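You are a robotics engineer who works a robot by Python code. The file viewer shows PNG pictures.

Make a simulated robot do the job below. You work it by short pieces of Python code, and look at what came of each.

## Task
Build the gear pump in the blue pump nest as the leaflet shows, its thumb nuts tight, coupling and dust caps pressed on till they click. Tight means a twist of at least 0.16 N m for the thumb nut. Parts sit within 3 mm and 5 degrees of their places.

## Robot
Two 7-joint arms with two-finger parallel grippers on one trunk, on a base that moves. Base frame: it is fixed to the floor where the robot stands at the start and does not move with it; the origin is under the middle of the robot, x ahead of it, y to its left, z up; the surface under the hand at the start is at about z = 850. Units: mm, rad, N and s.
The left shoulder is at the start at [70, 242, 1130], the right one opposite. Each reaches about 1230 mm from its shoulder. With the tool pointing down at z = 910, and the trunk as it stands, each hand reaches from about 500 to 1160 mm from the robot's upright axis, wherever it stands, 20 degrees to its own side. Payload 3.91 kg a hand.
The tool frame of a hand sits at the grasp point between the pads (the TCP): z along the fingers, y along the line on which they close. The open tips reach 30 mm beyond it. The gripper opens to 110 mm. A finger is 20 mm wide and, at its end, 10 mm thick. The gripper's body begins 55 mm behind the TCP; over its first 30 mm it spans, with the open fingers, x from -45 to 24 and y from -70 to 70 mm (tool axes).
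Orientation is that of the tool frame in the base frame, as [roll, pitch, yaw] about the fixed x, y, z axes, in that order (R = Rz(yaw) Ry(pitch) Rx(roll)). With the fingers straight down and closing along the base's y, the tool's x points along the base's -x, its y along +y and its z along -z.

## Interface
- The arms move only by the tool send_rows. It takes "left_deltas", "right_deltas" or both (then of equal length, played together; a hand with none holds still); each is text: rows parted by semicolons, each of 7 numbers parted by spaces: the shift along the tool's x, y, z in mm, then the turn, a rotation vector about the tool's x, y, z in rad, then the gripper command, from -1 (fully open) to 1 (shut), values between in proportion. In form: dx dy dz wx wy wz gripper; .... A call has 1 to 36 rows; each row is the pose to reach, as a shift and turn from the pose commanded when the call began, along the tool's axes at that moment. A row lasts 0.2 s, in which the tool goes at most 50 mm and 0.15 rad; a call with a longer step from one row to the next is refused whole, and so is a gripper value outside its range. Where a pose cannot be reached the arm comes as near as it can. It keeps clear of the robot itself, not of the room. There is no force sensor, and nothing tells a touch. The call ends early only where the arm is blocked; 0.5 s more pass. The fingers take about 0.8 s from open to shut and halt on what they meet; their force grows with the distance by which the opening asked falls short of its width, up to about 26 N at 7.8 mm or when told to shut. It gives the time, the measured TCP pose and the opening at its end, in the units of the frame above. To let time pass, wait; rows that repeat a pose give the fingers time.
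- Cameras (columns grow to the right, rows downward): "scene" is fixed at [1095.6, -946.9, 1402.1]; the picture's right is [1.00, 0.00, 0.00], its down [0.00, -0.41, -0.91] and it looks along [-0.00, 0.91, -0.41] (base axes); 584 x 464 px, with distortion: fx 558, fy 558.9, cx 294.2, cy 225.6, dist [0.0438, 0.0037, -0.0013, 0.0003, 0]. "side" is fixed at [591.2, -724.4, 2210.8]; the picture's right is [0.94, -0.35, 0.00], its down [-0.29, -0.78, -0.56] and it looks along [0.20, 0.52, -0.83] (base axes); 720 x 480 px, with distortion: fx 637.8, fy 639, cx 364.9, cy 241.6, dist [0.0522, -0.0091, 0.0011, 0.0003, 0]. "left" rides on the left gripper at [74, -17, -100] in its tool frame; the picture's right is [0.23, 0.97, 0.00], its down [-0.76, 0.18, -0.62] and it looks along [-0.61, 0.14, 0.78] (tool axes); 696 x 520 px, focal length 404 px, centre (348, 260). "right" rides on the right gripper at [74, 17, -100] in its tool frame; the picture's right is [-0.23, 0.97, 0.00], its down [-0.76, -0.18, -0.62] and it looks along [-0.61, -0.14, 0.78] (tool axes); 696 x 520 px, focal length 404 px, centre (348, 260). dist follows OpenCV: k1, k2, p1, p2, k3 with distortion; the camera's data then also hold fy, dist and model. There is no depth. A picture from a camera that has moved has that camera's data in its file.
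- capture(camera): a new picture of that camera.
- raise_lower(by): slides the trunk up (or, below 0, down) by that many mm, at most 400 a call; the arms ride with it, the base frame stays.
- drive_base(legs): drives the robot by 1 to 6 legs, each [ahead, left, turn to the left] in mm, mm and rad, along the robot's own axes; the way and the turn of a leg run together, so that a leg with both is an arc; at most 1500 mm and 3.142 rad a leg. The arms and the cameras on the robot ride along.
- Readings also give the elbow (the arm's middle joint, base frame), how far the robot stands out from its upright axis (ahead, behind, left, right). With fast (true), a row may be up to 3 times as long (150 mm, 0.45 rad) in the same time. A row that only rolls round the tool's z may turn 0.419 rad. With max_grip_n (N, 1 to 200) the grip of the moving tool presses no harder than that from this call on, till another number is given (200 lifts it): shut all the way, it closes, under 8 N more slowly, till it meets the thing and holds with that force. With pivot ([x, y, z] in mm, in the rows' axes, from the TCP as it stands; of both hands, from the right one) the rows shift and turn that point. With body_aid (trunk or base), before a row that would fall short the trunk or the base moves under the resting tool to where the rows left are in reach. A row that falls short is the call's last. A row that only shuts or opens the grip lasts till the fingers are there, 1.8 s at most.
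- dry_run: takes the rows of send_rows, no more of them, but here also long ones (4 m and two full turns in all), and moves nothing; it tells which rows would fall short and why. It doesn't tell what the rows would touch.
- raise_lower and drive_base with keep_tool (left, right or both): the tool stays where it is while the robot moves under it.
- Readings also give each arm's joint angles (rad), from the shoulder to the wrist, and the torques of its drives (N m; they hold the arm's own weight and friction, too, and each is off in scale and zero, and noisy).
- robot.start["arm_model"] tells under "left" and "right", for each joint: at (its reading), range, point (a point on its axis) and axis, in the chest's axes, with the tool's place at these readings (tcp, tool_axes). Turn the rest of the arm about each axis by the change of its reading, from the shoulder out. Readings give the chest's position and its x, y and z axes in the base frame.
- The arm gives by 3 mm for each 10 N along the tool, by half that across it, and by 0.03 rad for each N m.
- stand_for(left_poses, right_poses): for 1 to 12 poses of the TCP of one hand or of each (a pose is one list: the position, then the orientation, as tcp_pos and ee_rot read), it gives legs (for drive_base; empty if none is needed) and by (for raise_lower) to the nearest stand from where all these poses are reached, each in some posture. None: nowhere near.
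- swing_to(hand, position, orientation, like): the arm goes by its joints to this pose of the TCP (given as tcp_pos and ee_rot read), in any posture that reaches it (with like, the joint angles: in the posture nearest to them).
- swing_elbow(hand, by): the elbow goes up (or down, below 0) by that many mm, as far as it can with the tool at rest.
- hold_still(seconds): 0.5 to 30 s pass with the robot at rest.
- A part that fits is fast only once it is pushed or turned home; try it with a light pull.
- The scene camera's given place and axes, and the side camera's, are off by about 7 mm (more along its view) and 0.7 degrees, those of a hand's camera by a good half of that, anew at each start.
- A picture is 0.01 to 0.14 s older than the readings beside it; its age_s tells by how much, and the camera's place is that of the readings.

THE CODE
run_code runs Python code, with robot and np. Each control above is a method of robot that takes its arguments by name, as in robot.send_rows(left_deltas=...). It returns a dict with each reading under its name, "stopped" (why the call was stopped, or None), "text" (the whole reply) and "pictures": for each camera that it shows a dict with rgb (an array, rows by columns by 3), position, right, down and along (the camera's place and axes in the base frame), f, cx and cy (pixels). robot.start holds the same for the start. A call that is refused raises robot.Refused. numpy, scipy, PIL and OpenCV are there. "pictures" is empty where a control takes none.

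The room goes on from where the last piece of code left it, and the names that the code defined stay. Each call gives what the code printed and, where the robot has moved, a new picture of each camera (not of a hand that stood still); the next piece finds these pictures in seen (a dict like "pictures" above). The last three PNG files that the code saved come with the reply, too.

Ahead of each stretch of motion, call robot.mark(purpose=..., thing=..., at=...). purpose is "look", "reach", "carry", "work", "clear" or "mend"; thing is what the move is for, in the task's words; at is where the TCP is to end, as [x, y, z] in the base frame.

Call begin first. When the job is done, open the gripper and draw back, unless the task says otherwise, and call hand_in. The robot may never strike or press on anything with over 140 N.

Request:
begin()

```text
The code runs in /workdir/runs/start0.
time: 0.0
left_tcp_pos: [622.2, 489.1, 1204.3]
left_ee_rot: [-3.141, 0.001, 3.141]
left_grip_width: 110.3
left_joint angles: [-0.182, 2.114, 0.372, 1.937, 2.115, -1.51, 0.504]
left_joint torques: [23.07, 34.15, 17.31, -8.51, 0.13, -0.25, 0.1]
left_elbow: [156.5, 698.0, 1407.0]
right_tcp_pos: [696.3, -31.5, 1134.2]
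right_ee_rot: [-3.14, 0.0, -3.141]
right_grip_width: 109.8
right_joint angles: [1.503, 0.492, -1.093, 1.868, -1.503, 2.012, -1.768]
right_joint torques: [46.96, 0.88, 20.7, 0.16, 0.22, 0.55, 0.1]
right_elbow: [558.8, -468.8, 1115.1]
trunk travel left (down, up): [-575.0, 365.0]
robot x, y, heading: [-2.5, -0.6, -0.001]
stands out: [750.0, 270.0, 801.0, 557.0]
chest position: [9.3, 3.0, 1130.1]
chest axes: [[1.0, 0.0, -0.0084], [0.0, 1.0, -0.0027], [0.0084, 0.0027, 1.0]]
at 0 s; pictures: scene, right, left, side
```

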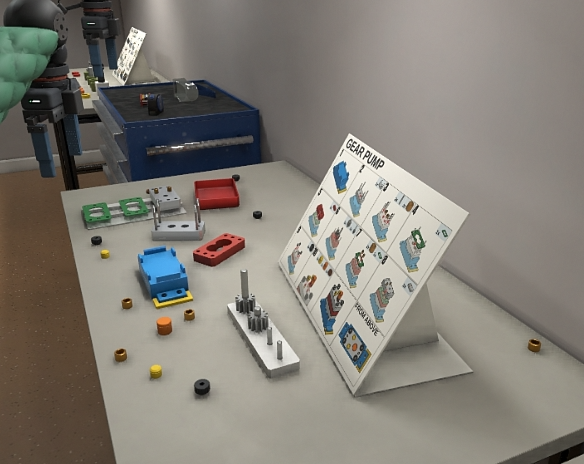

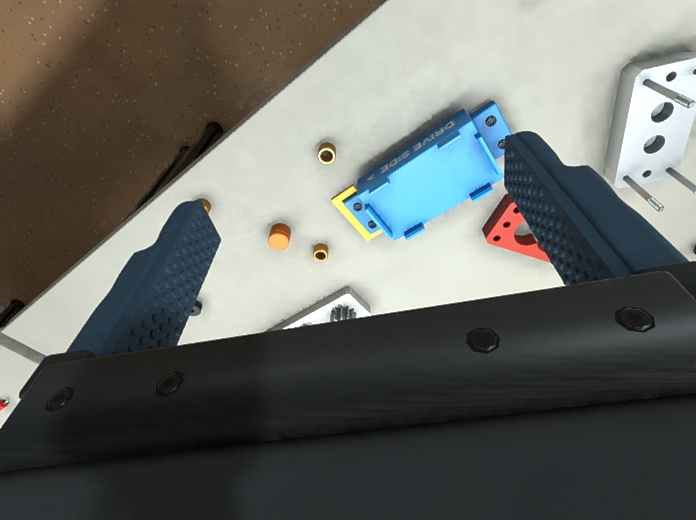

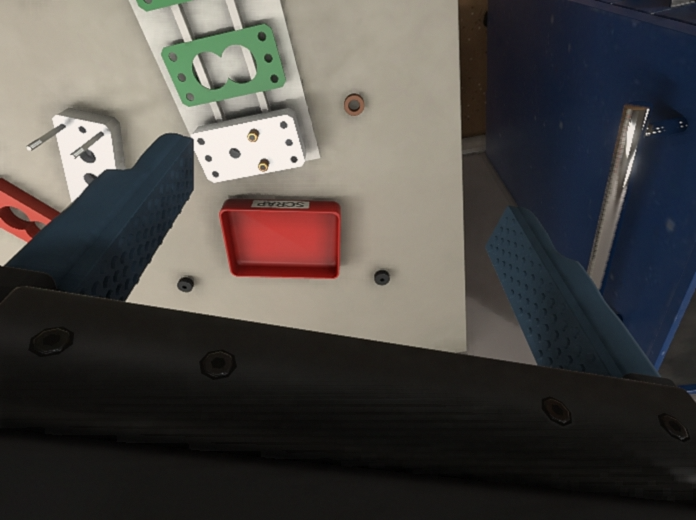

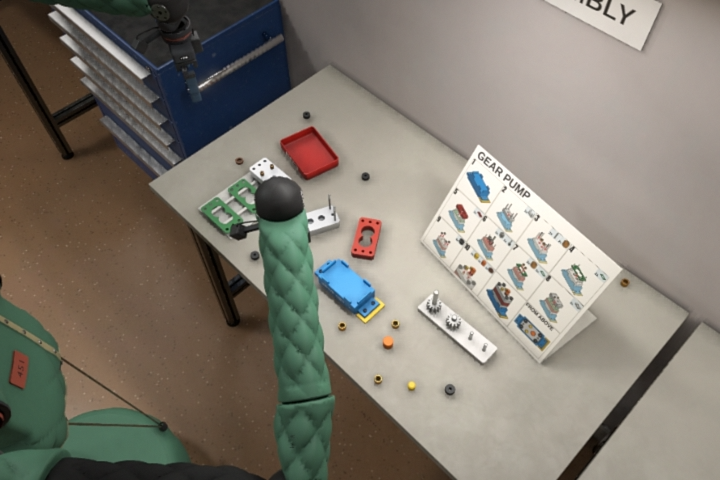

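```python
from PIL import Image
import cv2, os, json
print(os.getcwd())
S=robot.start
print(S.keys())
for k,v in S['pictures'].items():
    print(k,{a:(b.shape if a=='rgb' else b) for a,b in v.items()})
print(S['arm_model'])
print(S['text'])
def crop(img,x0,y0,x1,y1,s,name):
    im=Image.fromarray(img[y0:y1,x0:x1]).resize(((x1-x0)*s,(y1-y0)*s),Image.LANCZOS); im.save(name)
crop(S['pictures']['scene']['rgb'],270,120,480,400,4,'a.png')
crop(S['pictures']['side']['rgb'],410,135,635,370,5,'b.png')
crop(S['pictures']['scene']['rgb'],60,160,320,410,4,'c.png')
```

```text
/workdir/runs/start0
dict_keys(['stopped', 'text', 'time', 'left_tcp_pos', 'left_ee_rot', 'left_grip_width', 'left_joint angles', 'left_joint torques', 'left_elbow', 'right_tcp_pos', 'right_ee_rot', 'right_grip_width', 'right_joint angles', 'right_joint torques', 'right_elbow', 'trunk travel left (down, up)', 'robot x, y, heading', 'stands out', 'chest position', 'chest axes', 'pictures', 'arm_model'])
scene {'position': array([1095.6, -946.9, 1402.1]), 'right': array([1.    , 0.0038, 0.    ]), 'down': array([ 0.0015, -0.4091, -0.9125]), 'along': array([-0.0035,  0.9125, -0.4091]), 'f': 558.0, 'cx': 294.2, 'cy': 225.6, 'fy': 558.9, 'dist': array([ 0.0438,  0.0037, -0.0013,  0.0003,  0.    ]), 'model': 'radial', 'age_s': 0.061, 'rgb': (464, 584, 3)}
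right {'position': array([ 622.5,  -14.1, 1234.3]), 'right': array([ 0.2275,  0.9738, -0.0017]), 'down': array([ 0.7611, -0.1767,  0.6241]), 'along': array([ 0.6074, -0.1433, -0.7813]), 'f': 403.8, 'cx': 348.0, 'cy': 260.0, 'age_s': 0.018, 'rgb': (520, 696, 3)}
left {'position': array([ 546.4,  472. , 1304. ]), 'right': array([-2.278e-01,  9.737e-01, -8.000e-04]), 'down': array([0.7617, 0.1787, 0.6228]), 'along': array([ 0.6066,  0.1413, -0.7824]), 'f': 403.8, 'cx': 348.0, 'cy': 260.0, 'age_s': 0.041, 'rgb': (520, 696, 3)}
side {'position': array([ 591.2, -724.4, 2210.8]), 'right': array([ 0.9359, -0.3522,  0.    ]), 'down': array([-0.293 , -0.7784, -0.5552]), 'along': array([ 0.1955,  0.5196, -0.8317]), 'f': 637.8, 'cx': 364.9, 'cy': 241.6, 'fy': 639.0, 'dist': array([ 0.0522, -0.0091,  0.0011,  0.0003,  0.    ]), 'model': 'radial', 'age_s': 0.08, 'rgb': (480, 720, 3)}
{'left': {'at': [-0.18221, 2.11307, 0.37141, 1.93801, 2.11621, -1.51058, 0.50475], 'range': [[-1.15192, 2.96706], [-0.40143, 2.56563], [-2.56563, 2.56563], [0.03491, 2.51327], [-2.86234, 2.86234], [-2.00713, 2.00713], [-3.00197, 3.00197]], 'point': [[60.5, 152.8, 1.7], [60.5, 239.5, 1.9], [75.0, 378.2, 84.7], [144.8, 695.0, 283.4], [300.6, 645.1, 295.3], [597.6, 481.5, 278.8], [598.4, 481.7, 223.8]], 'axis': [[0.0, -1.0, -0.0027], [0.9849, 0.0005, -0.1729], [-0.0892, -0.8552, -0.5106], [0.2194, 0.4832, -0.8476], [-0.8748, 0.4821, 0.0484], [-0.4831, -0.8755, -0.0121], [-0.0162, -0.0049, 0.9999]], 'slides': [False, False, False, False, False, False, False], 'tcp': [600.6, 482.4, 88.9], 'tool_axes': [[-0.9999, -0.0003, -0.0162], [-0.0004, 1.0, 0.0049], [0.0162, 0.0049, -0.9999]]}, 'right': {'at': [1.50343, 0.49306, -1.09275, 1.86733, -1.5022, 2.01149, -1.76802], 'range': [[-1.15192, 2.96706], [-0.40143, 2.56563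], [-2.56563, 2.56563], [0.03491, 2.51327], [-2.86234, 2.86234], [-2.00713, 2.00713], [-3.00197, 3.00197]], 'point': [[60.5, -158.9, 0.8], [60.5, -245.5, 0.6], [203.2, -322.3, -8.0], [552.7, -472.4, -12.0], [615.9, -339.3, 60.0], [673.7, -38.8, 207.0], [674.6, -38.6, 152.0]], 'axis': [[0.0, -1.0, -0.0027], [-0.059, 0.0027, -0.9983], [0.8794, -0.4731, -0.0532], [-0.165, -0.4076, 0.8981], [0.1702, 0.8852, 0.433], [-0.9805, 0.1958, -0.0149], [0.016, 0.0041, -0.9999]], 'slides': [False, False, False, False, False, False, False], 'tcp': [676.7, -38.1, 17.0], 'tool_axes': [[-0.9999, -0.0001, -0.016], [-0.0002, 1.0, 0.0041], [0.016, 0.0041, -0.9999]]}}
time: 0.0
left_tcp_pos: [622.2, 489.1, 1204.3]
left_ee_rot: [-3.141, 0.001, 3.141]
left_grip_width: 110.3
left_joint angles: [-0.182, 2.114, 0.372, 1.937, 2.115, -1.51, 0.504]
left_joint torques: [23.07, 34.15, 17.31, -8.51, 0.13, -0.25, 0.1]
left_elbow: [156.5, 698.0, 1407.0]
right_tcp_pos: [696.3, -31.5, 1134.2]
right_ee_rot: [-3.14, 0.0, -3.141]
right_grip_width: 109.8
right_joint angles: [1.503, 0.492, -1.093, 1.868, -1.503, 2.012, -1.768]
right_joint torques: [46.96, 0.88, 20.7, 0.16, 0.22, 0.55, 0.1]
right_elbow: [558.8, -468.8, 1115.1]
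trunk travel left (down, up): [-575.0, 365.0]
robot x, y, heading: [-2.5, -0.6, -0.001]
stands out: [750.0, 270.0, 801.0, 557.0]
chest position: [9.3, 3.0, 1130.1]
chest axes: [[1.0, 0.0, -0.0084], [0.0, 1.0, -0.0027], [0.0084, 0.0027, 1.0]]
at 0 s; pictures: a.png, b.png, c.png
```

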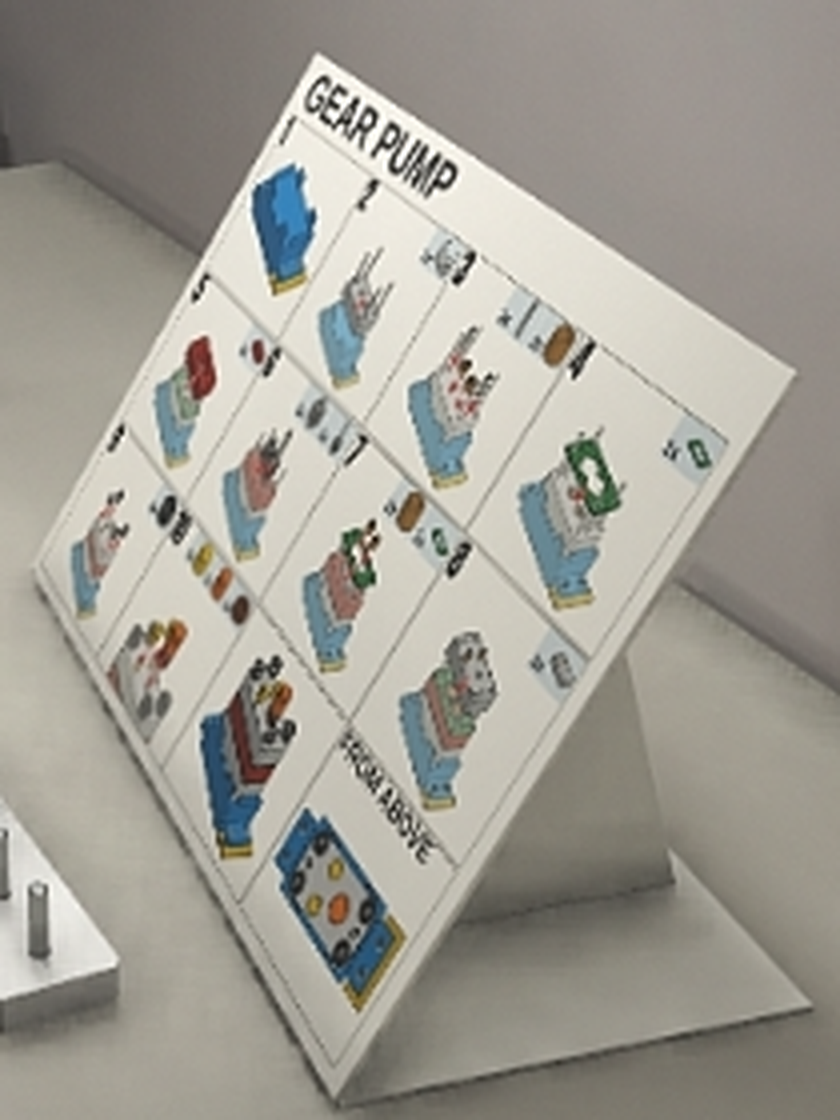

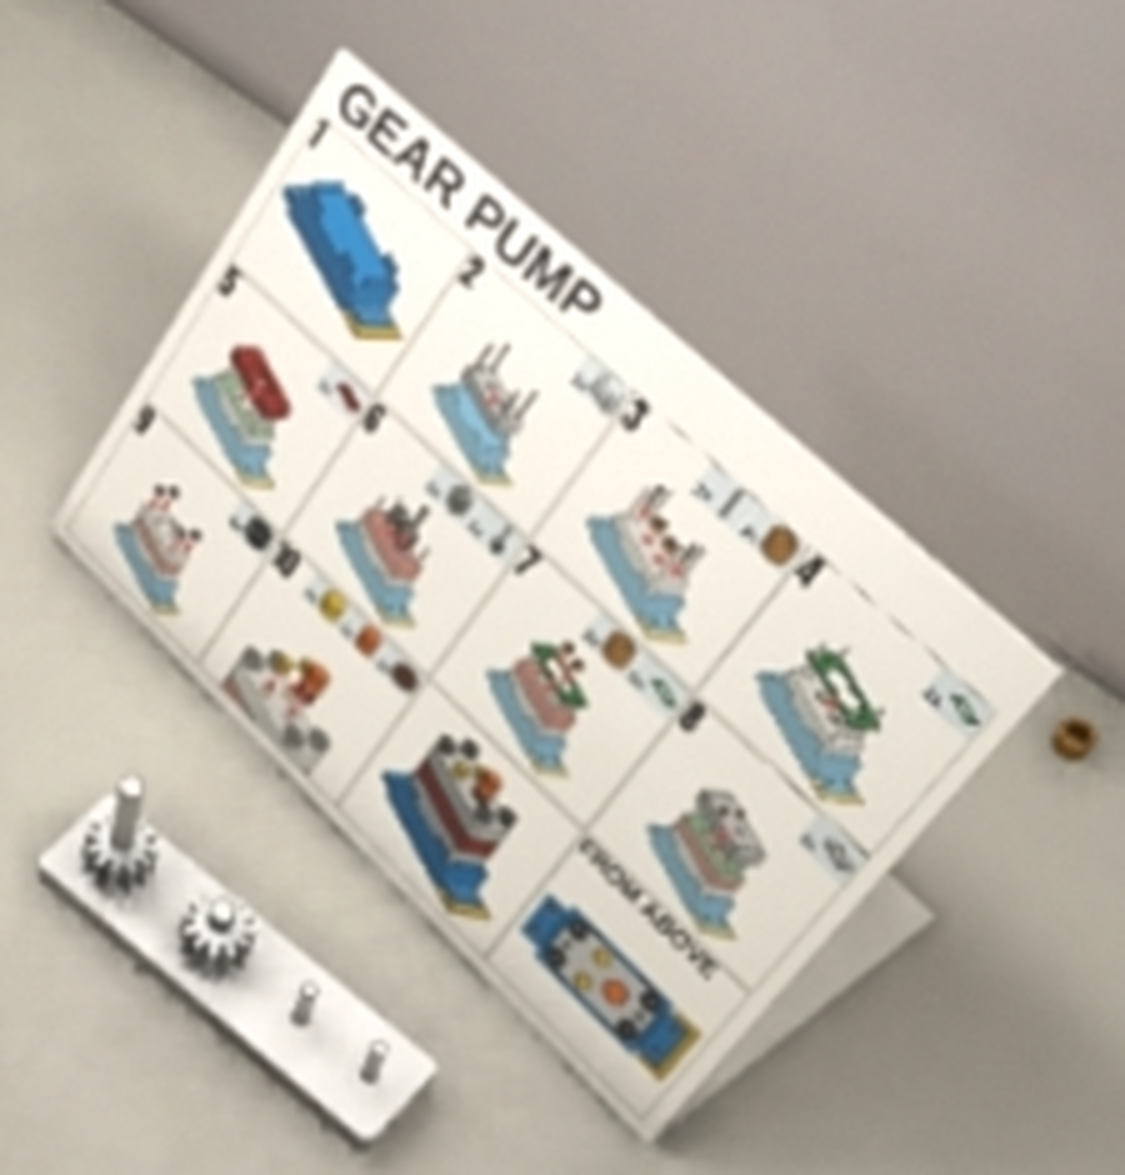

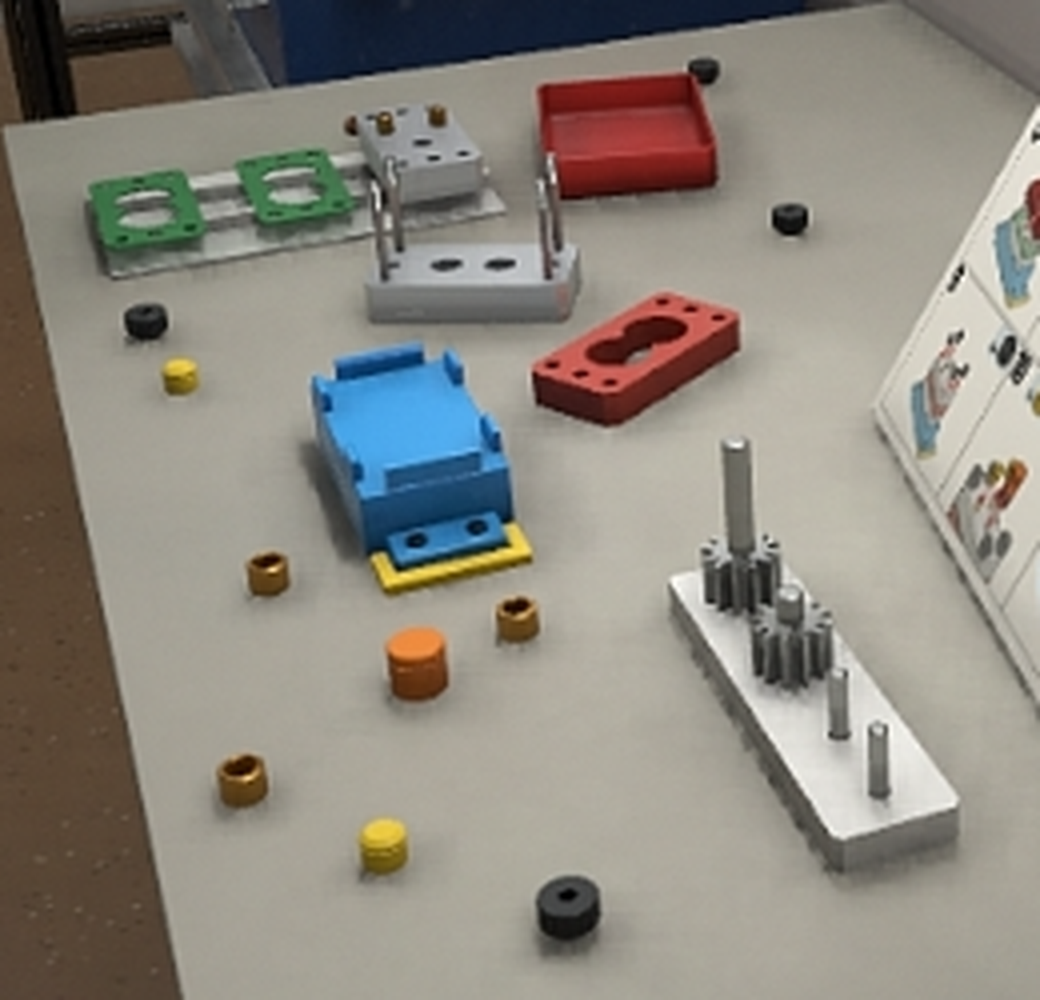

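```python
from scipy.spatial.transform import Rotation as Rot
from scipy.optimize import least_squares
np.set_printoptions(precision=2,suppress=True,linewidth=150)
def camR(c): return np.stack([c['right'],c['down'],c['along']],1).astype(float)
def camK(c): return np.array([[c['f'],0,c['cx']],[0,c.get('fy',c['f']),c['cy']],[0,0,1.]])
def camD(c): return np.array(c.get('dist',np.zeros(5)),float)
def ray(c,uv):
    p=cv2.undistortPoints(np.array(uv,float).reshape(-1,1,2),camK(c),camD(c)).reshape(-1,2)
    d=np.c_[p,np.ones(len(p))]@camR(c).T
    return d/np.linalg.norm(d,axis=1,keepdims=True)
def onz(c,uv,z):
    d=ray(c,uv); t=(z-c['position'][2])/d[:,2]
    r=c['position']+d*t[:,None]
    return r[0] if np.ndim(uv)==1 else r
def proj(c,P):
    P=np.array(P,float); one=P.ndim==1
    Q=(P.reshape(-1,3)-c['position'])@camR(c)
    uv,_=cv2.projectPoints(Q,np.zeros(3),np.zeros(3),camK(c),camD(c))
    uv=uv.reshape(-1,2)
    return uv[0] if one else uv
def tri(*obs):
    A=np.zeros((3,3));b=np.zeros(3);L=[]
    for c,uv in obs:
        d=ray(c,uv)[0];M=np.eye(3)-np.outer(d,d);A+=M;b+=M@c['position'];L.append((M,c['position']))
    p=np.linalg.solve(A,b)
    return p,[round(float(np.linalg.norm(M@(p-o))),1) for M,o in L]
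P0=S['pictures']
sc,sd,r0,l0=P0['scene'],P0['side'],P0['right'],P0['left']
print('bush1',tri((sc,(127,302)),(sd,(342,326)),(r0,(327,153))))
print('bush2',tri((sc,(189,314)),(sd,(396,324)),(r0,(320,252))))
print('orange',tri((sc,(164,325)),(sd,(388,343)),(r0,(279,236))))
print('bush3',tri((sc,(120,354)),(sd,(378,379))))
print('bush4',tri((sc,(535,345)),(sd,(624,283))))
print('yel1',tri((sc,(156,371)),(sd,(411,385))))
print('nut1',tri((sc,(202,386)),(sd,(450,390))))
print('nut2',tri((sc,(96,240)),(sd,(255,255))))
print('nut3',tri((sc,(257,214)),(sd,(365,177)),(l0,(186,284))))
print('nut4',tri((sc,(236,177)),(sd,(306,116)),(l0,(382,277))))
print('seal',tri((sd,(239,161)),(l0,(355,104))))
print('yel2',onz(sc,(105,254),855))
for n,a,b in [('TL',(349,133),(478,145)),('TR',(469,213),(622,269)),('BR',(354,395),(540,363)),('BL',(278,263),(421,240))]:
    print(n,tri((sc,a),(sd,b)))
crop(r0['rgb'],180,40,696,340,3,'a.png')
crop(l0['rgb'],0,0,420,310,3,'b.png')
crop(sd['rgb'],180,100,510,410,4,'c.png')
```

```text
bush1 (array([781.49, -74.15, 852.82]), [6.9, 7.1, 0.8])
bush2 (array([ 901.58, -114.47,  852.67]), [7.2, 6.2, 1.5])
orange (array([ 865.94, -153.42,  855.8 ]), [7.7, 7.1, 1.3])
bush3 (array([ 813.25, -226.95,  853.66]), [6.4, 6.4])
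bush4 (array([1462.81, -213.55,  863.49]), [9.8, 9.8])
yel1 (array([ 877.85, -264.53,  850.37]), [6.6, 6.6])
nut1 (array([ 953.64, -306.93,  856.84]), [7.7, 7.7])
nut2 (array([641.17, 186.49, 854.48]), [5.4, 5.4])
nut3 (array([992.32, 327.42, 856.48]), [7.9, 8.7, 1.3])
nut4 (array([912.09, 606.64, 855.85]), [8.3, 10.0, 2.2])
seal (array([681.26, 510.97, 843.22]), [4.0, 4.0])
yel2 [686.04 122.91 855.  ]
TL (array([1191.78,  118.85, 1117.58]), [7.3, 7.3])
TR (array([1311.65, -281.36, 1118.11]), [7.2, 7.2])
BR (array([1171.9 , -320.64,  853.9 ]), [7.3, 7.3])
BL (array([1052.81,   81.38,  852.35]), [5.9, 5.9])
at 0 s; pictures: a.png, b.png, c.png
```

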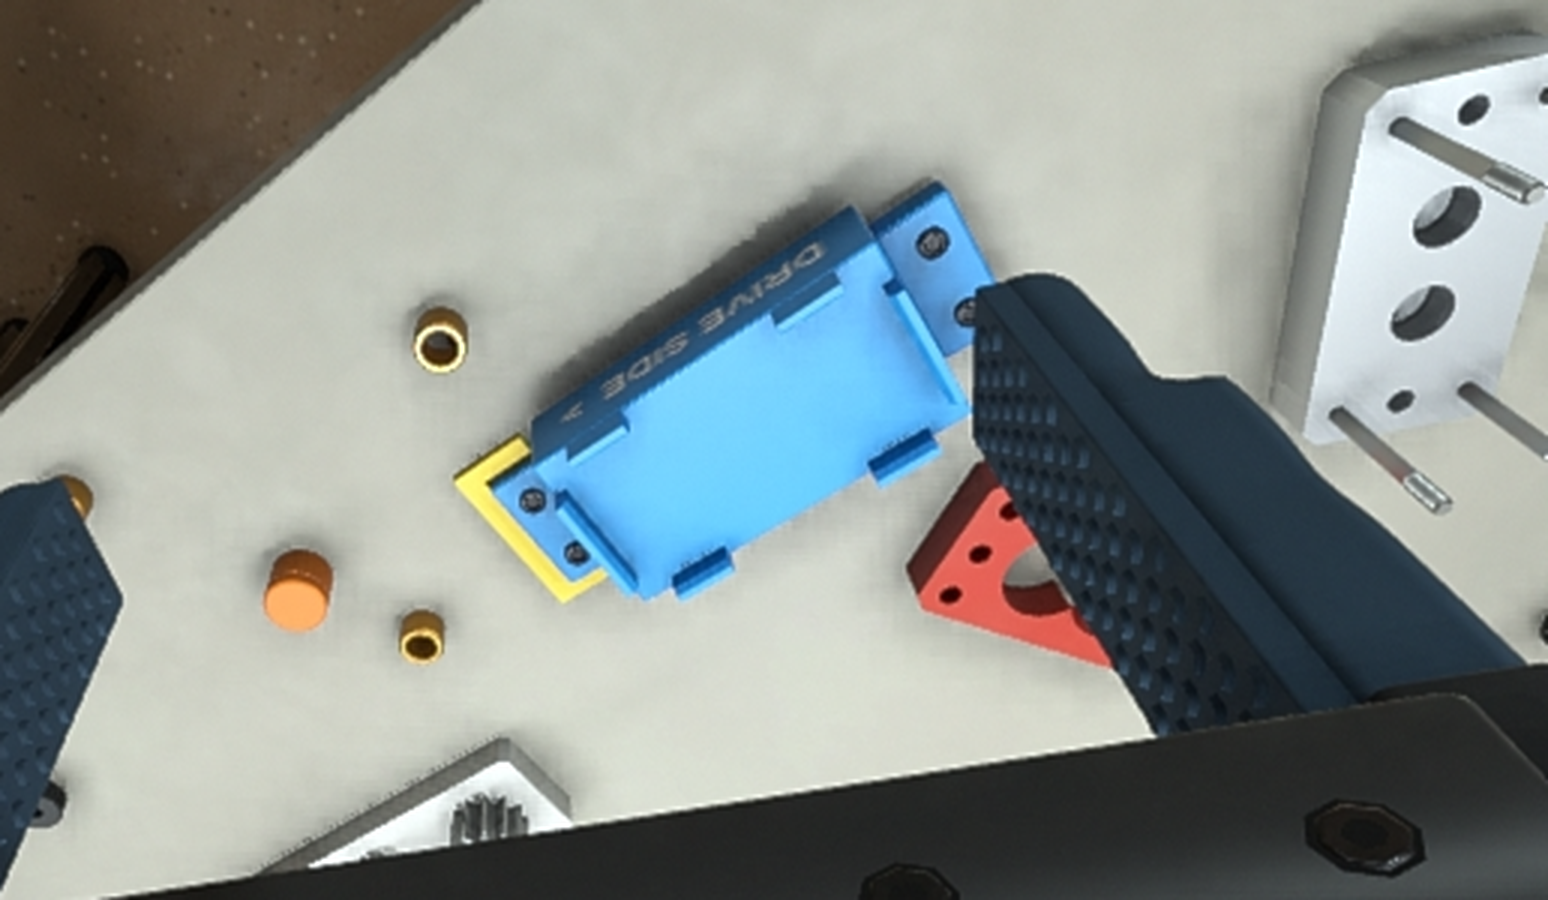

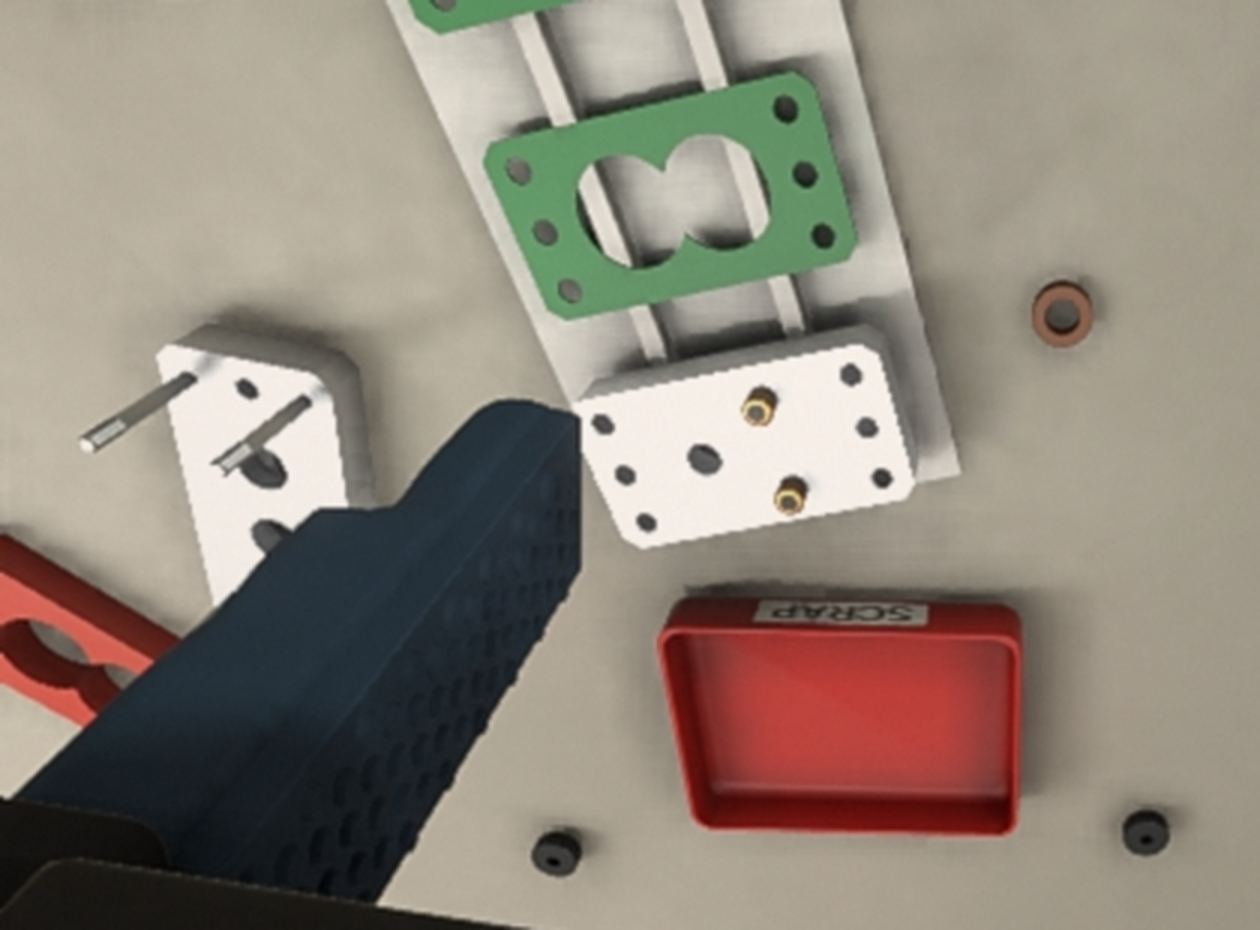

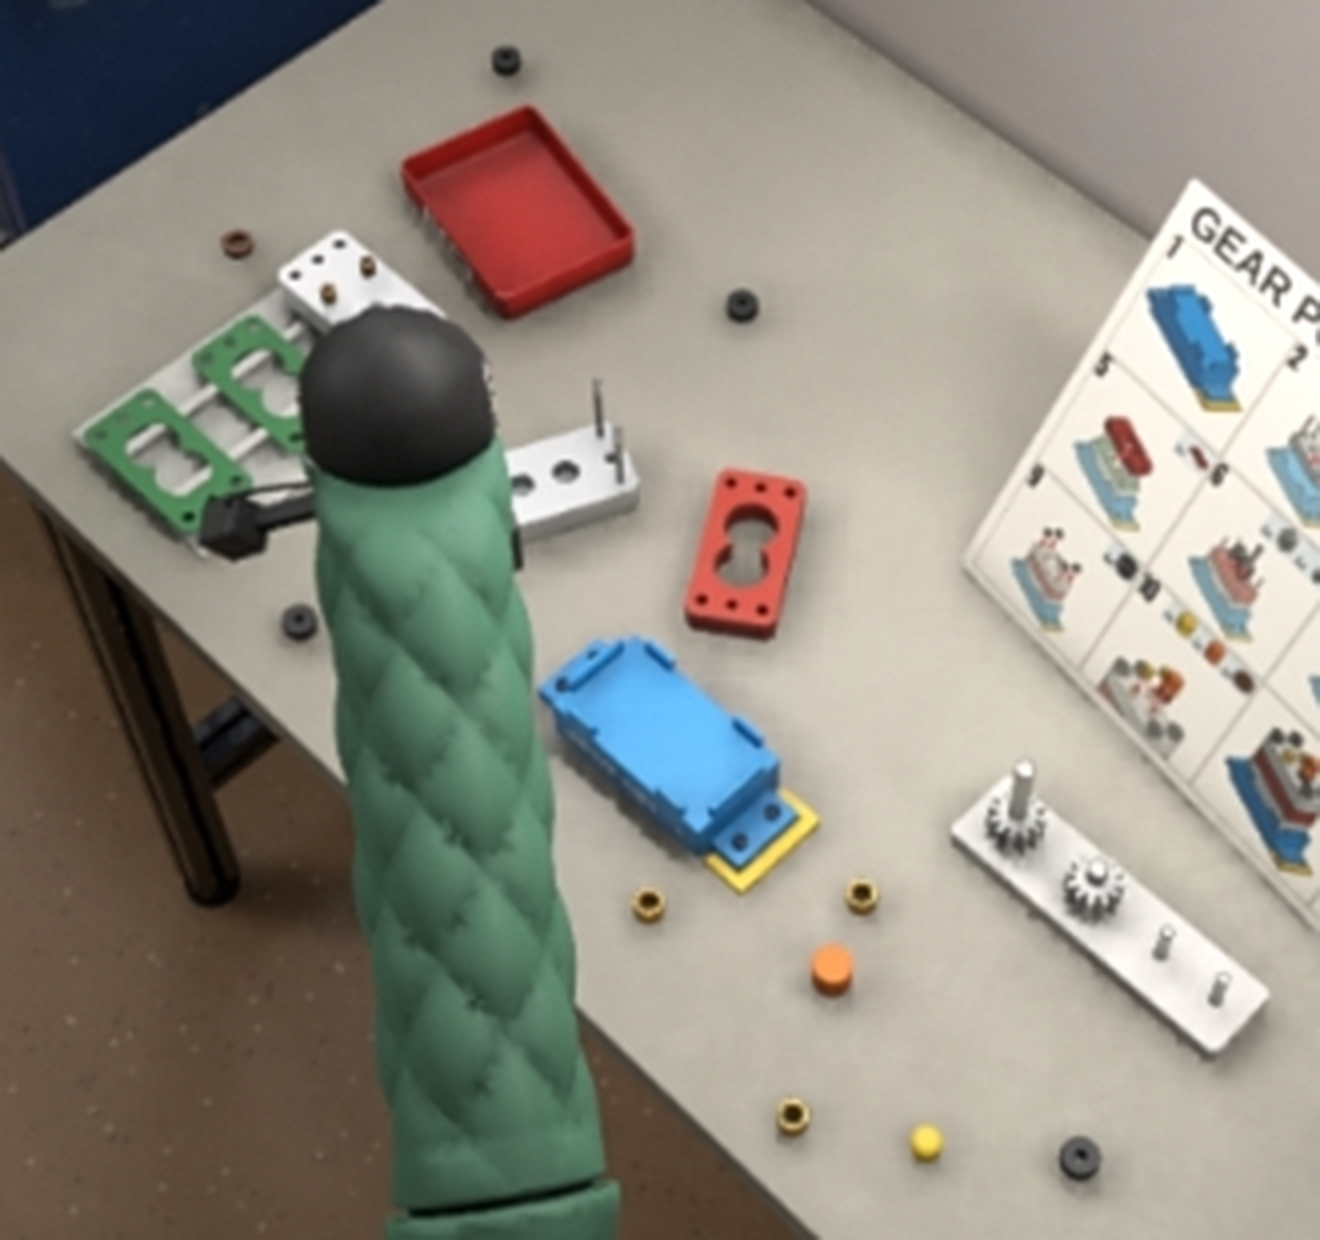

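```python
print({k:v for k,v in S.items() if k not in('pictures','arm_model','text')})
def Rof(e): return Rot.from_euler('xyz',e).as_matrix()
def pose(res,h): return np.array(res[h+'_tcp_pos'],float),Rof(res[h+'_ee_rot'])
MOUNT0={}
for h in('left','right'):
    p,R=pose(S,h);c=P0[h]
    MOUNT0[h]=(R.T@(c['position']-p),R.T@camR(c)); print(h,MOUNT0[h][0],'\n',np.round(MOUNT0[h][1],4).tolist())
def camat(h,p,R,M=None):
    t,Rc=(M or MOUNT0)[h]; Q=R@Rc
    return dict(position=p+R@t,right=Q[:,0],down=Q[:,1],along=Q[:,2],f=403.8,cx=348.,cy=260.)
mask=np.zeros((520,696),np.uint8)
cv2.fillPoly(mask,[np.array([(0,0),(696,0),(696,255),(660,258),(590,165),(560,160),(535,130),(503,133),(503,190),(565,284),(178,345),(222,240),(200,197),(165,210),(70,352),(0,360)])],1)
dist=cv2.distanceTransform(np.pad(mask,1),cv2.DIST_L2,3)[1:-1,1:-1]
TL,TR,BR,BL=map(np.array,[(1191.8,118.9,1117.6),(1311.7,-281.4,1118.1),(1171.9,-320.6,853.9),(1052.8,81.4,852.4)])
def leaf(u,v): return TL+(TR-TL)*u+(BL-TL)*v
G=np.array([leaf(u,v) for u in np.linspace(.05,.97,12) for v in np.linspace(.13,.96,9)])
def Rdown(yaw,pitch=0,roll=0):
    # yaw 0: fingers down, closing along base y, camera on the robot's side; pitch>0 tips the fingers forward
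    return Rot.from_euler('z',yaw).as_matrix()@Rot.from_euler('y',-pitch).as_matrix()@Rot.from_euler('x',roll).as_matrix()@np.diag([-1.,1,-1])
rng=np.random.default_rng(0);best=[]
def score(x):
    c=camat('right',x[:3],Rdown(*x[3:]));uv=proj(c,G)
    i=np.clip(uv.round().astype(int),[0,0],[695,519]);ins=(uv>=0).all(1)&(uv[:,0]<696)&(uv[:,1]<520)
    vis=((dist[i[:,1],i[:,0]]>3)&ins).mean()
    a=proj(c,G+(TR-TL)/418)-uv;b=proj(c,G+(BL-TL)/301)-uv
    s=np.linalg.svd(np.stack([a,b],2),compute_uv=False)[:,1]
    return vis,np.percentile(s,15),s.mean()
from scipy.optimize import differential_evolution
f=lambda x:(lambda s:-(s[1]+6*s[0]))(score(x))
r=differential_evolution(f,[(750,1050),(-300,100),(1050,1300),(-.3,.9),(0.2,1.0),(-.3,.3)],seed=1,maxiter=60,popsize=12,tol=1e-4)
print(r.x,score(r.x))
```

```text
{'stopped': None, 'time': 0.0, 'left_tcp_pos': [622.2, 489.1, 1204.3], 'left_ee_rot': [-3.141, 0.001, 3.141], 'left_grip_width': 110.3, 'left_joint angles': [-0.182, 2.114, 0.372, 1.937, 2.115, -1.51, 0.504], 'left_joint torques': [23.07, 34.15, 17.31, -8.51, 0.13, -0.25, 0.1], 'left_elbow': [156.5, 698.0, 1407.0], 'right_tcp_pos': [696.3, -31.5, 1134.2], 'right_ee_rot': [-3.14, 0.0, -3.141], 'right_grip_width': 109.8, 'right_joint angles': [1.503, 0.492, -1.093, 1.868, -1.503, 2.012, -1.768], 'right_joint torques': [46.96, 0.88, 20.7, 0.16, 0.22, 0.55, 0.1], 'right_elbow': [558.8, -468.8, 1115.1], 'trunk travel left (down, up)': [-575.0, 365.0], 'robot x, y, heading': [-2.5, -0.6, -0.001], 'stands out': [750.0, 270.0, 801.0, 557.0], 'chest position': [9.3, 3.0, 1130.1], 'chest axes': [[1.0, 0.0, -0.0084], [0.0, 1.0, -0.0027], [0.0084, 0.0027, 1.0]]}
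left [ 75.69 -17.2  -99.77] 
 [[0.2284, -0.7622, -0.6057], [0.9736, 0.1788, 0.1421], [-0.0, -0.6221, 0.7829]]
right [  73.79   17.28 -100.13] 
 [[-0.2281, -0.761, -0.6073], [0.9737, -0.1781, -0.1424], [0.0001, -0.6238, 0.7815]]
[ 881.72 -210.29 1291.39    0.53    0.54   -0.1 ] (np.float64(1.0), np.float64(0.7371941256059069), np.float64(0.7585624479833594))
at 0 s; pictures: none, as the robot has not moved
```

```python
outs={}
for name,(u0,u1,v0,v1) in dict(L=(.03,.52,.13,.96),R=(.5,.98,.13,.96),T=(.26,.98,.13,.56),B=(.03,.98,.55,.96)).items():
    G=np.array([leaf(u,v) for u in np.linspace(u0,u1,9) for v in np.linspace(v0,v1,9)])
    r=differential_evolution(f,[(750,1100),(-300,100),(1000,1300),(-.0,.7),(0.2,1.0),(-.1,.1)],seed=1,maxiter=50,popsize=12,tol=1e-4)
    print(name,r.x,score(r.x));outs[name]=r.x
```

```text
L [1013.26  -67.48 1145.72    0.45    0.4     0.06] (np.float64(1.0), np.float64(1.1689908962179723), np.float64(1.1842538910277094))
R [1059.25 -241.24 1150.03    0.44    0.4     0.03] (np.float64(1.0), np.float64(1.161334342755867), np.float64(1.1668991972164189))
T [1098.07 -133.84 1172.77    0.57    0.57   -0.07] (np.float64(1.0), np.float64(1.3967464376203518), np.float64(1.4536156607645874))
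B [1074.57 -131.79 1051.37    0.51    0.43   -0.07] (np.float64(0.9629629629629629), np.float64(1.5763085949126778), np.float64(1.5881119287172112))
at 0 s; pictures: none, as the robot has not moved
```

```python
from scipy.spatial.transform import Slerp
import pickle
CMD={h:pose(S,h) for h in('left','right')}
GRIP={'left':110.,'right':110.}
LAST=S
VIEWS={}
def g_of(w): return float(np.clip(1-2*w/110.,-1,1))
def plan(h,wps,start=None,w0=None):
    """wps: dicts p,R,w(opening),v(mm/row),a(rad/row),hold(rows),r(blend radius) -> list of (p,R,w)"""
    p,R=start or CMD[h]; w=GRIP[h] if w0 is None else w0
    segs=[];cur=[(p,R,w,None)]
    for q in wps:
        p=np.array(q.get('p',p),float);R=q.get('R',R);w=q.get('w',w)
        cur.append((p,R,w,q))
        if q.get('hold') is not None or q is wps[-1]:
            segs.append((cur,q.get('hold') or 0));cur=[(p,R,w,None)]
    out=[]
    for cur,hold in segs:
        T=[0.]
        for a,b in zip(cur[:-1],cur[1:]):
            q=b[3];d=np.linalg.norm(b[0]-a[0]);an=Rot.from_matrix(a[1].T@b[1]).magnitude()
            T.append(T[-1]+max(d/q.get('v',42),an/q.get('a',0.125),q.get('n',0),1e-3))
        T=np.array(T);tot=T[-1]
        ramp=min(1.5,tot/2) if tot>1.2 else 0
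        n=max(1,int(np.ceil(tot+ramp-1e-6)))
        tt=np.arange(1,n+1)*(tot+ramp)/n
        if ramp>0:
            s=np.where(tt<ramp,tt**2/(2*ramp),np.where(tt>tot,tot-(tot+ramp-tt)**2/(2*ramp),tt-ramp/2))
        else: s=tt
        s=np.clip(s,0,tot)
        sl=Slerp(T,Rot.from_matrix([c[1] for c in cur]));PP=np.array([c[0] for c in cur]);W=[c[2] for c in cur]
        for si in s:
            out.append((np.array([np.interp(si,T,PP[:,k]) for k in range(3)]),sl(si).as_matrix(),float(np.interp(si,T,W))))
        out+= [out[-1]]*hold
    return out
def rows_of(start,pl):
    p0,R0=start
    return '; '.join(' '.join('%.3f'%x for x in R0.T@(p-p0))+' '+' '.join('%.5f'%x for x in Rot.from_matrix(R0.T@R).as_rotvec())+' %.4f'%g_of(w) for p,R,w in pl)
def status(res,hs=('left','right')):
    for h in hs:
        p,R=pose(res,h);cp,cR=CMD[h]
        print(h,'t=%.1f'%res['time'],'pos',p,'err',p-cp,'rot err mrad',1000*Rot.from_matrix(R@cR.T).as_rotvec(),'w',res[h+'_grip_width'],'q',np.array(res[h+'_joint angles']))
    if res['stopped']: print('STOPPED',res['stopped'])
def play(pls,quiet=False,**kw):
    global LAST
    n=max(len(v) for v in pls.values())
    pls={h:v+[v[-1]]*(n-len(v)) for h,v in pls.items()}
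    k=int(np.ceil(n/36));sz=int(np.ceil(n/k))
    for i in range(0,n,sz):
        args={h+'_deltas':rows_of(CMD[h],v[i:i+sz]) for h,v in pls.items()}
        res=robot.send_rows(**args,**kw);LAST=res
        for h,v in pls.items():
            p,R,w=v[i:i+sz][-1];CMD[h]=(p,R);GRIP[h]=w
        if res['stopped']:
            print(res['text']);break
    if not quiet: status(res,list(pls))
    return res
def go(h,*wps,quiet=False,**kw): return play({h:plan(h,list(wps))},quiet=quiet,**kw)
def dry(h,*wps):
    pl=plan(h,list(wps))
    if len(pl)>36: pl=[pl[i] for i in np.linspace(0,len(pl)-1,36).round().astype(int)]
    r=robot.dry_run(**{h+'_deltas':rows_of(CMD[h],pl)});print(r['text']);return r
def snap(h,name=None,n=1):
    ims=[]
    for i in range(n):
        r=robot.capture(camera=h);ims.append(r['pictures'][h]['rgb'].astype(np.float32))
    c=dict(r['pictures'][h]);c['rgb']=np.mean(ims,0).round().astype(np.uint8);c['hand']=h
    if h in('left','right'):
        rr=r if h+'_tcp_pos' in r else LAST
        c['tool']=pose(rr,h);c['w']=rr[h+'_grip_width']
    if name: VIEWS[name]=c
    return c
for h in('left','right'):
    c=dict(P0[h]);c['tool']=pose(S,h);c['hand']=h;c['w']=110;VIEWS[h[0]+'0']=c
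xR,xL=outs['R'],outs['L']
wR=dict(p=[1045,-243,1155],R=Rdown(.44,.41,.03));wL=dict(p=[1003,-68,1150],R=Rdown(.45,.41,.05))
d=dry('right',wR,wL)
print(robot.capture(camera='right').keys())
```

```text
right hand would fall short: row 11 (row 11: joint 7 at its end (1 is at the shoulder); short by 8.0 mm and 0.017 rad; another posture of the arm reaches the last pose; with body_aid the robot looks for a place from which the rows are in reach)
dict_keys(['stopped', 'text', 'taken', 'pictures'])
at 0 s; pictures: scene, side
```

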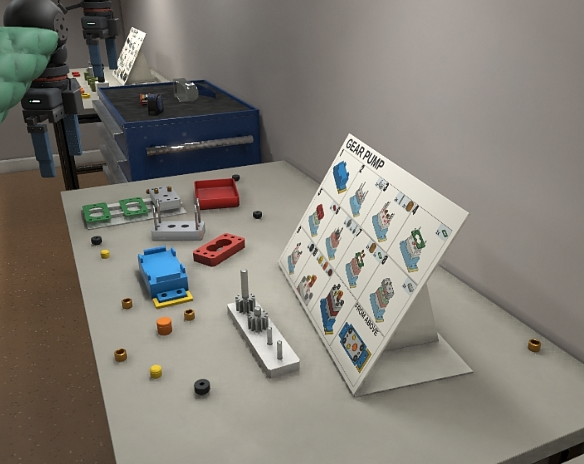

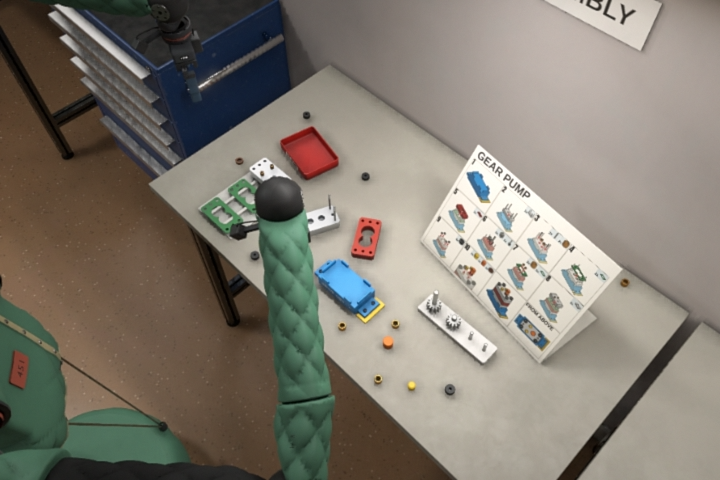

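```python
AM=S['arm_model']
def chest(res=None):
    res=res or LAST
    return np.array(res['chest position'],float),np.array(res['chest axes'],float).T
def fk(h,q,ch=None,pts=False):
    m=AM[h];R=np.eye(3);t=np.zeros(3);PT=[]
    for i in range(7):
        a=np.array(m['axis'][i]);a=a/np.linalg.norm(a);p=np.array(m['point'][i])
        PT.append(R@p+t)
        Ri=Rot.from_rotvec(a*(q[i]-m['at'][i])).as_matrix()
        t=t+R@(p-Ri@p);R=R@Ri
    cp,cR=ch or chest()
    P=cp+cR@(R@np.array(m['tcp'])+t);Q=cR@R@np.array(m['tool_axes']).T
    return (P,Q,np.array([cp+cR@x for x in PT])) if pts else (P,Q)
for h in AM: 
    P,Q,PT=fk(h,S[h+'_joint angles'],pts=True);print(P,Q,PT[3])
def ik(h,p,R,q0,ch=None,wq=2.):
    lo,hi=np.array(AM[h]['range']).T;q0=np.clip(q0,lo+1e-4,hi-1e-4)
    def e(q):
        P,Q=fk(h,q,ch)
        return np.r_[P-p,300*Rot.from_matrix(Q@R.T).as_rotvec(),wq*(q-q0)]
    r=least_squares(e,q0,bounds=(lo,hi));return r.x,np.linalg.norm(r.fun[:6])
def ikpath(h,wps,q=None,start=None,ch=None):
    q=np.array(LAST[h+'_joint angles']) if q is None else q
    for i,(p,R,w) in enumerate(plan(h,wps,start=start)):
        q,e=ik(h,p,R,q,ch)
        if e>2: print('  short',i,e,q)
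    return q
print(ikpath('right',[wR]));print(ikpath('right',[wL]))
for y in(.3,.2,.1):
    d=dry('right',dict(p=wR['p'],R=Rdown(y,.41,.03)))
d=dry('right',wL)
```

```text
[ 611.19  485.81 1213.52] [[-1.    0.    0.01]
 [ 0.    1.    0.  ]
 [-0.01  0.   -1.  ]] [ 156.49  698.48 1410.86]
[ 685.77  -34.44 1141.14] [[-1.   -0.    0.01]
 [-0.    1.    0.  ]
 [-0.01  0.   -1.  ]] [ 562.13 -468.91 1114.5 ]
  short 10 2.19649174838294 [ 1.71  0.56 -1.43  1.12 -1.58  1.42 -3.  ]
  short 11 11.124468760617473 [ 1.73  0.56 -1.46  1.11 -1.57  1.39 -3.  ]
[ 1.73  0.56 -1.46  1.11 -1.57  1.39 -3.  ]
[ 1.55  0.38 -1.13  1.2  -1.84  1.56 -2.83]
every row is in reach
every row is in reach
every row is in reach
every row is in reach
at 0 s; pictures: scene, side
```

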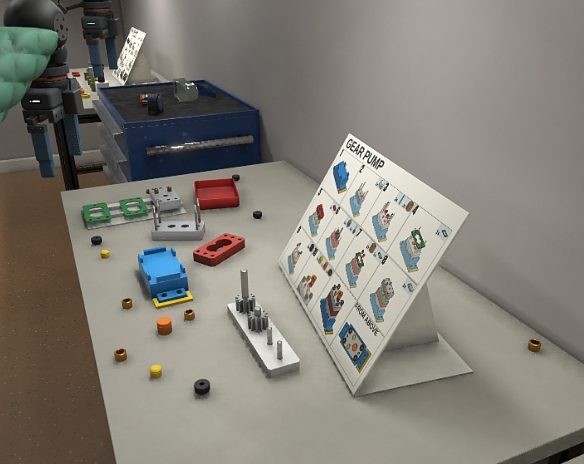

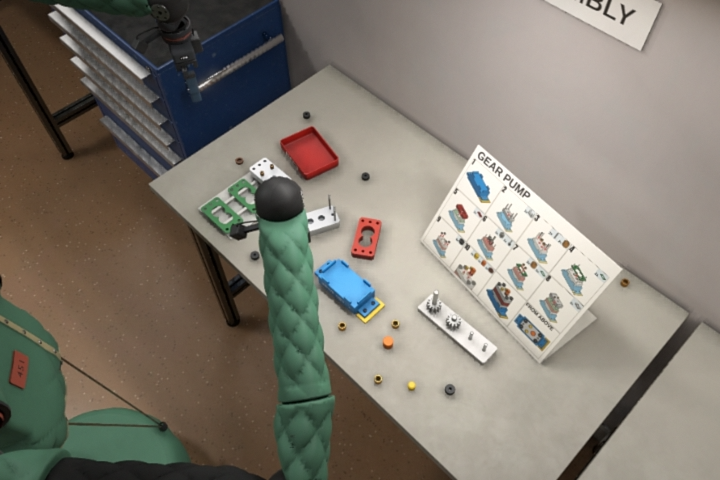

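```python
G=np.array([leaf(u,v) for u in np.linspace(.5,.98,9) for v in np.linspace(.13,.96,9)])
r=differential_evolution(f,[(750,1100),(-300,100),(1000,1300),(.25,.29),(0.3,.5),(-.1,.1)],seed=1,maxiter=50,popsize=12,tol=1e-4)
print(r.x,score(r.x))
x=r.x;wR=dict(p=x[:3]+[-6,0,4],R=Rdown(*x[3:]))
d=dry('right',wR,wL)
if 'every row' in d['text']:
    robot.mark(purpose='look',thing='leaflet',at=list(map(float,wR['p'])))
    res=go('right',wR)
    print(res['pictures'].keys())
    c=snap('right','leafR',4)
    crop(c['rgb'],130,0,600,350,3,'a.png')
```

```text
[1025.39 -230.29 1149.16    0.29    0.46    0.08] (np.float64(1.0), np.float64(1.058955521080704), np.float64(1.0864735595160275))
every row is in reach
right t=3.4 pos [1017.4 -231.8 1155.4] err [-1.99 -1.51  2.24] rot err mrad [-3.49  0.12 -0.67] w 109.8 q [ 1.65  0.62 -1.29  1.26 -1.7   1.43 -2.81]
dict_keys([])
at 3 s; pictures: scene, right, side, a.png
```

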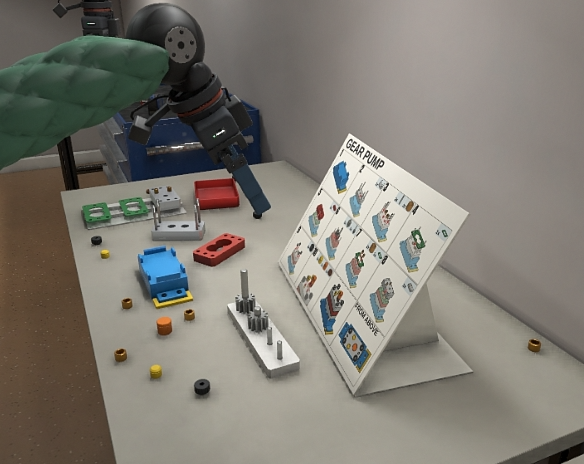

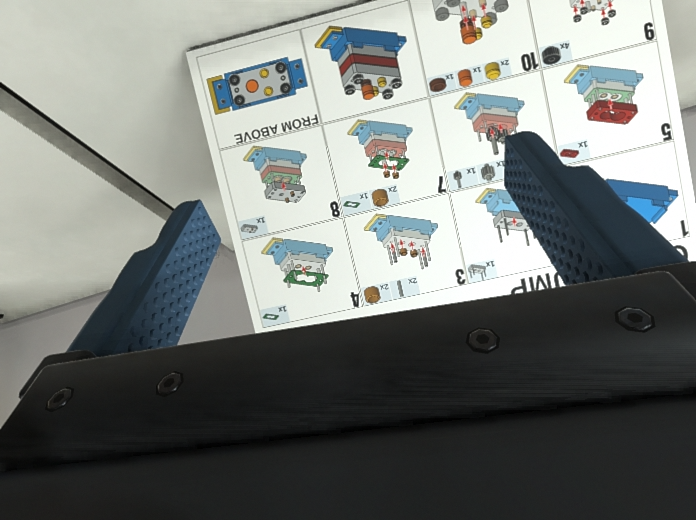

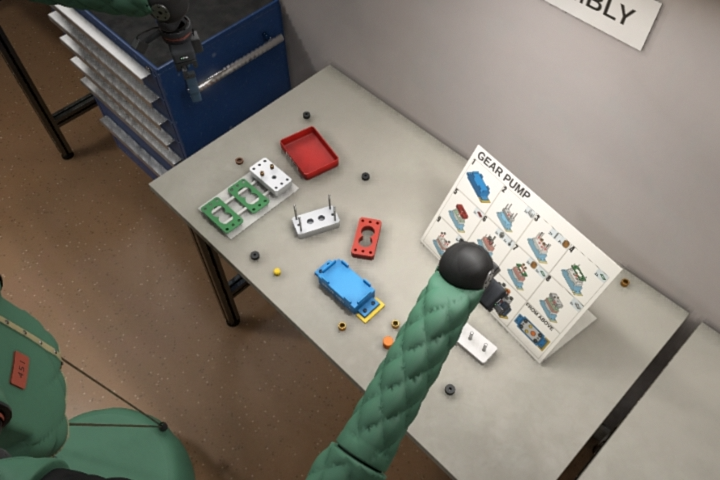

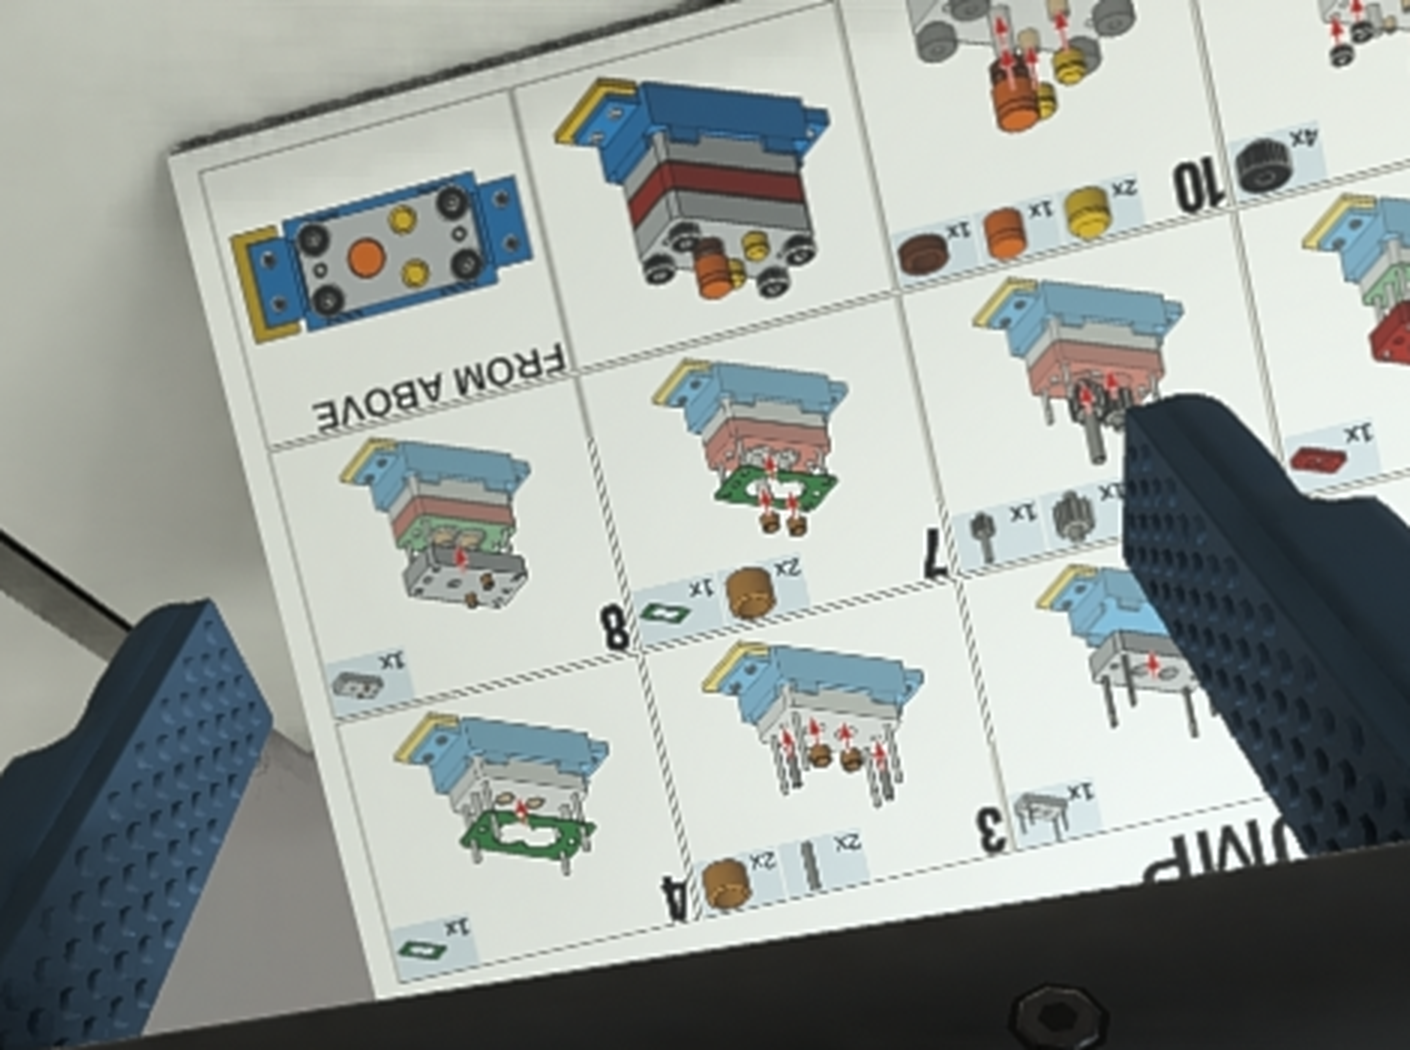

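```python
VIEWS['scene1']=snap('scene',None,6);VIEWS['side1']=snap('side',None,6)
robot.mark(purpose='look',thing='leaflet',at=list(map(float,wL['p'])))
res=go('right',wL)
c=snap('right','leafL',4)
def crop2(img,x0,y0,x1,y1,s,name,flip=True):
    im=Image.fromarray(img[y0:y1,x0:x1]).resize((int((x1-x0)*s),int((y1-y0)*s)),Image.LANCZOS)
    (im.rotate(180) if flip else im).save(name)
crop2(c['rgb'],130,0,560,330,3.6,'a.png')
crop2(VIEWS['leafR']['rgb'],190,10,460,330,4.5,'b.png')
```

```text
right t=5.1 pos [1002.   -70.4 1152.3] err [-1.  -2.4  2.3] rot err mrad [ 3.4   0.53 -1.97] w 109.8 q [ 1.66  0.44 -1.31  1.25 -1.69  1.47 -2.79]
at 5 s; pictures: scene, right, side, a.png, b.png
```

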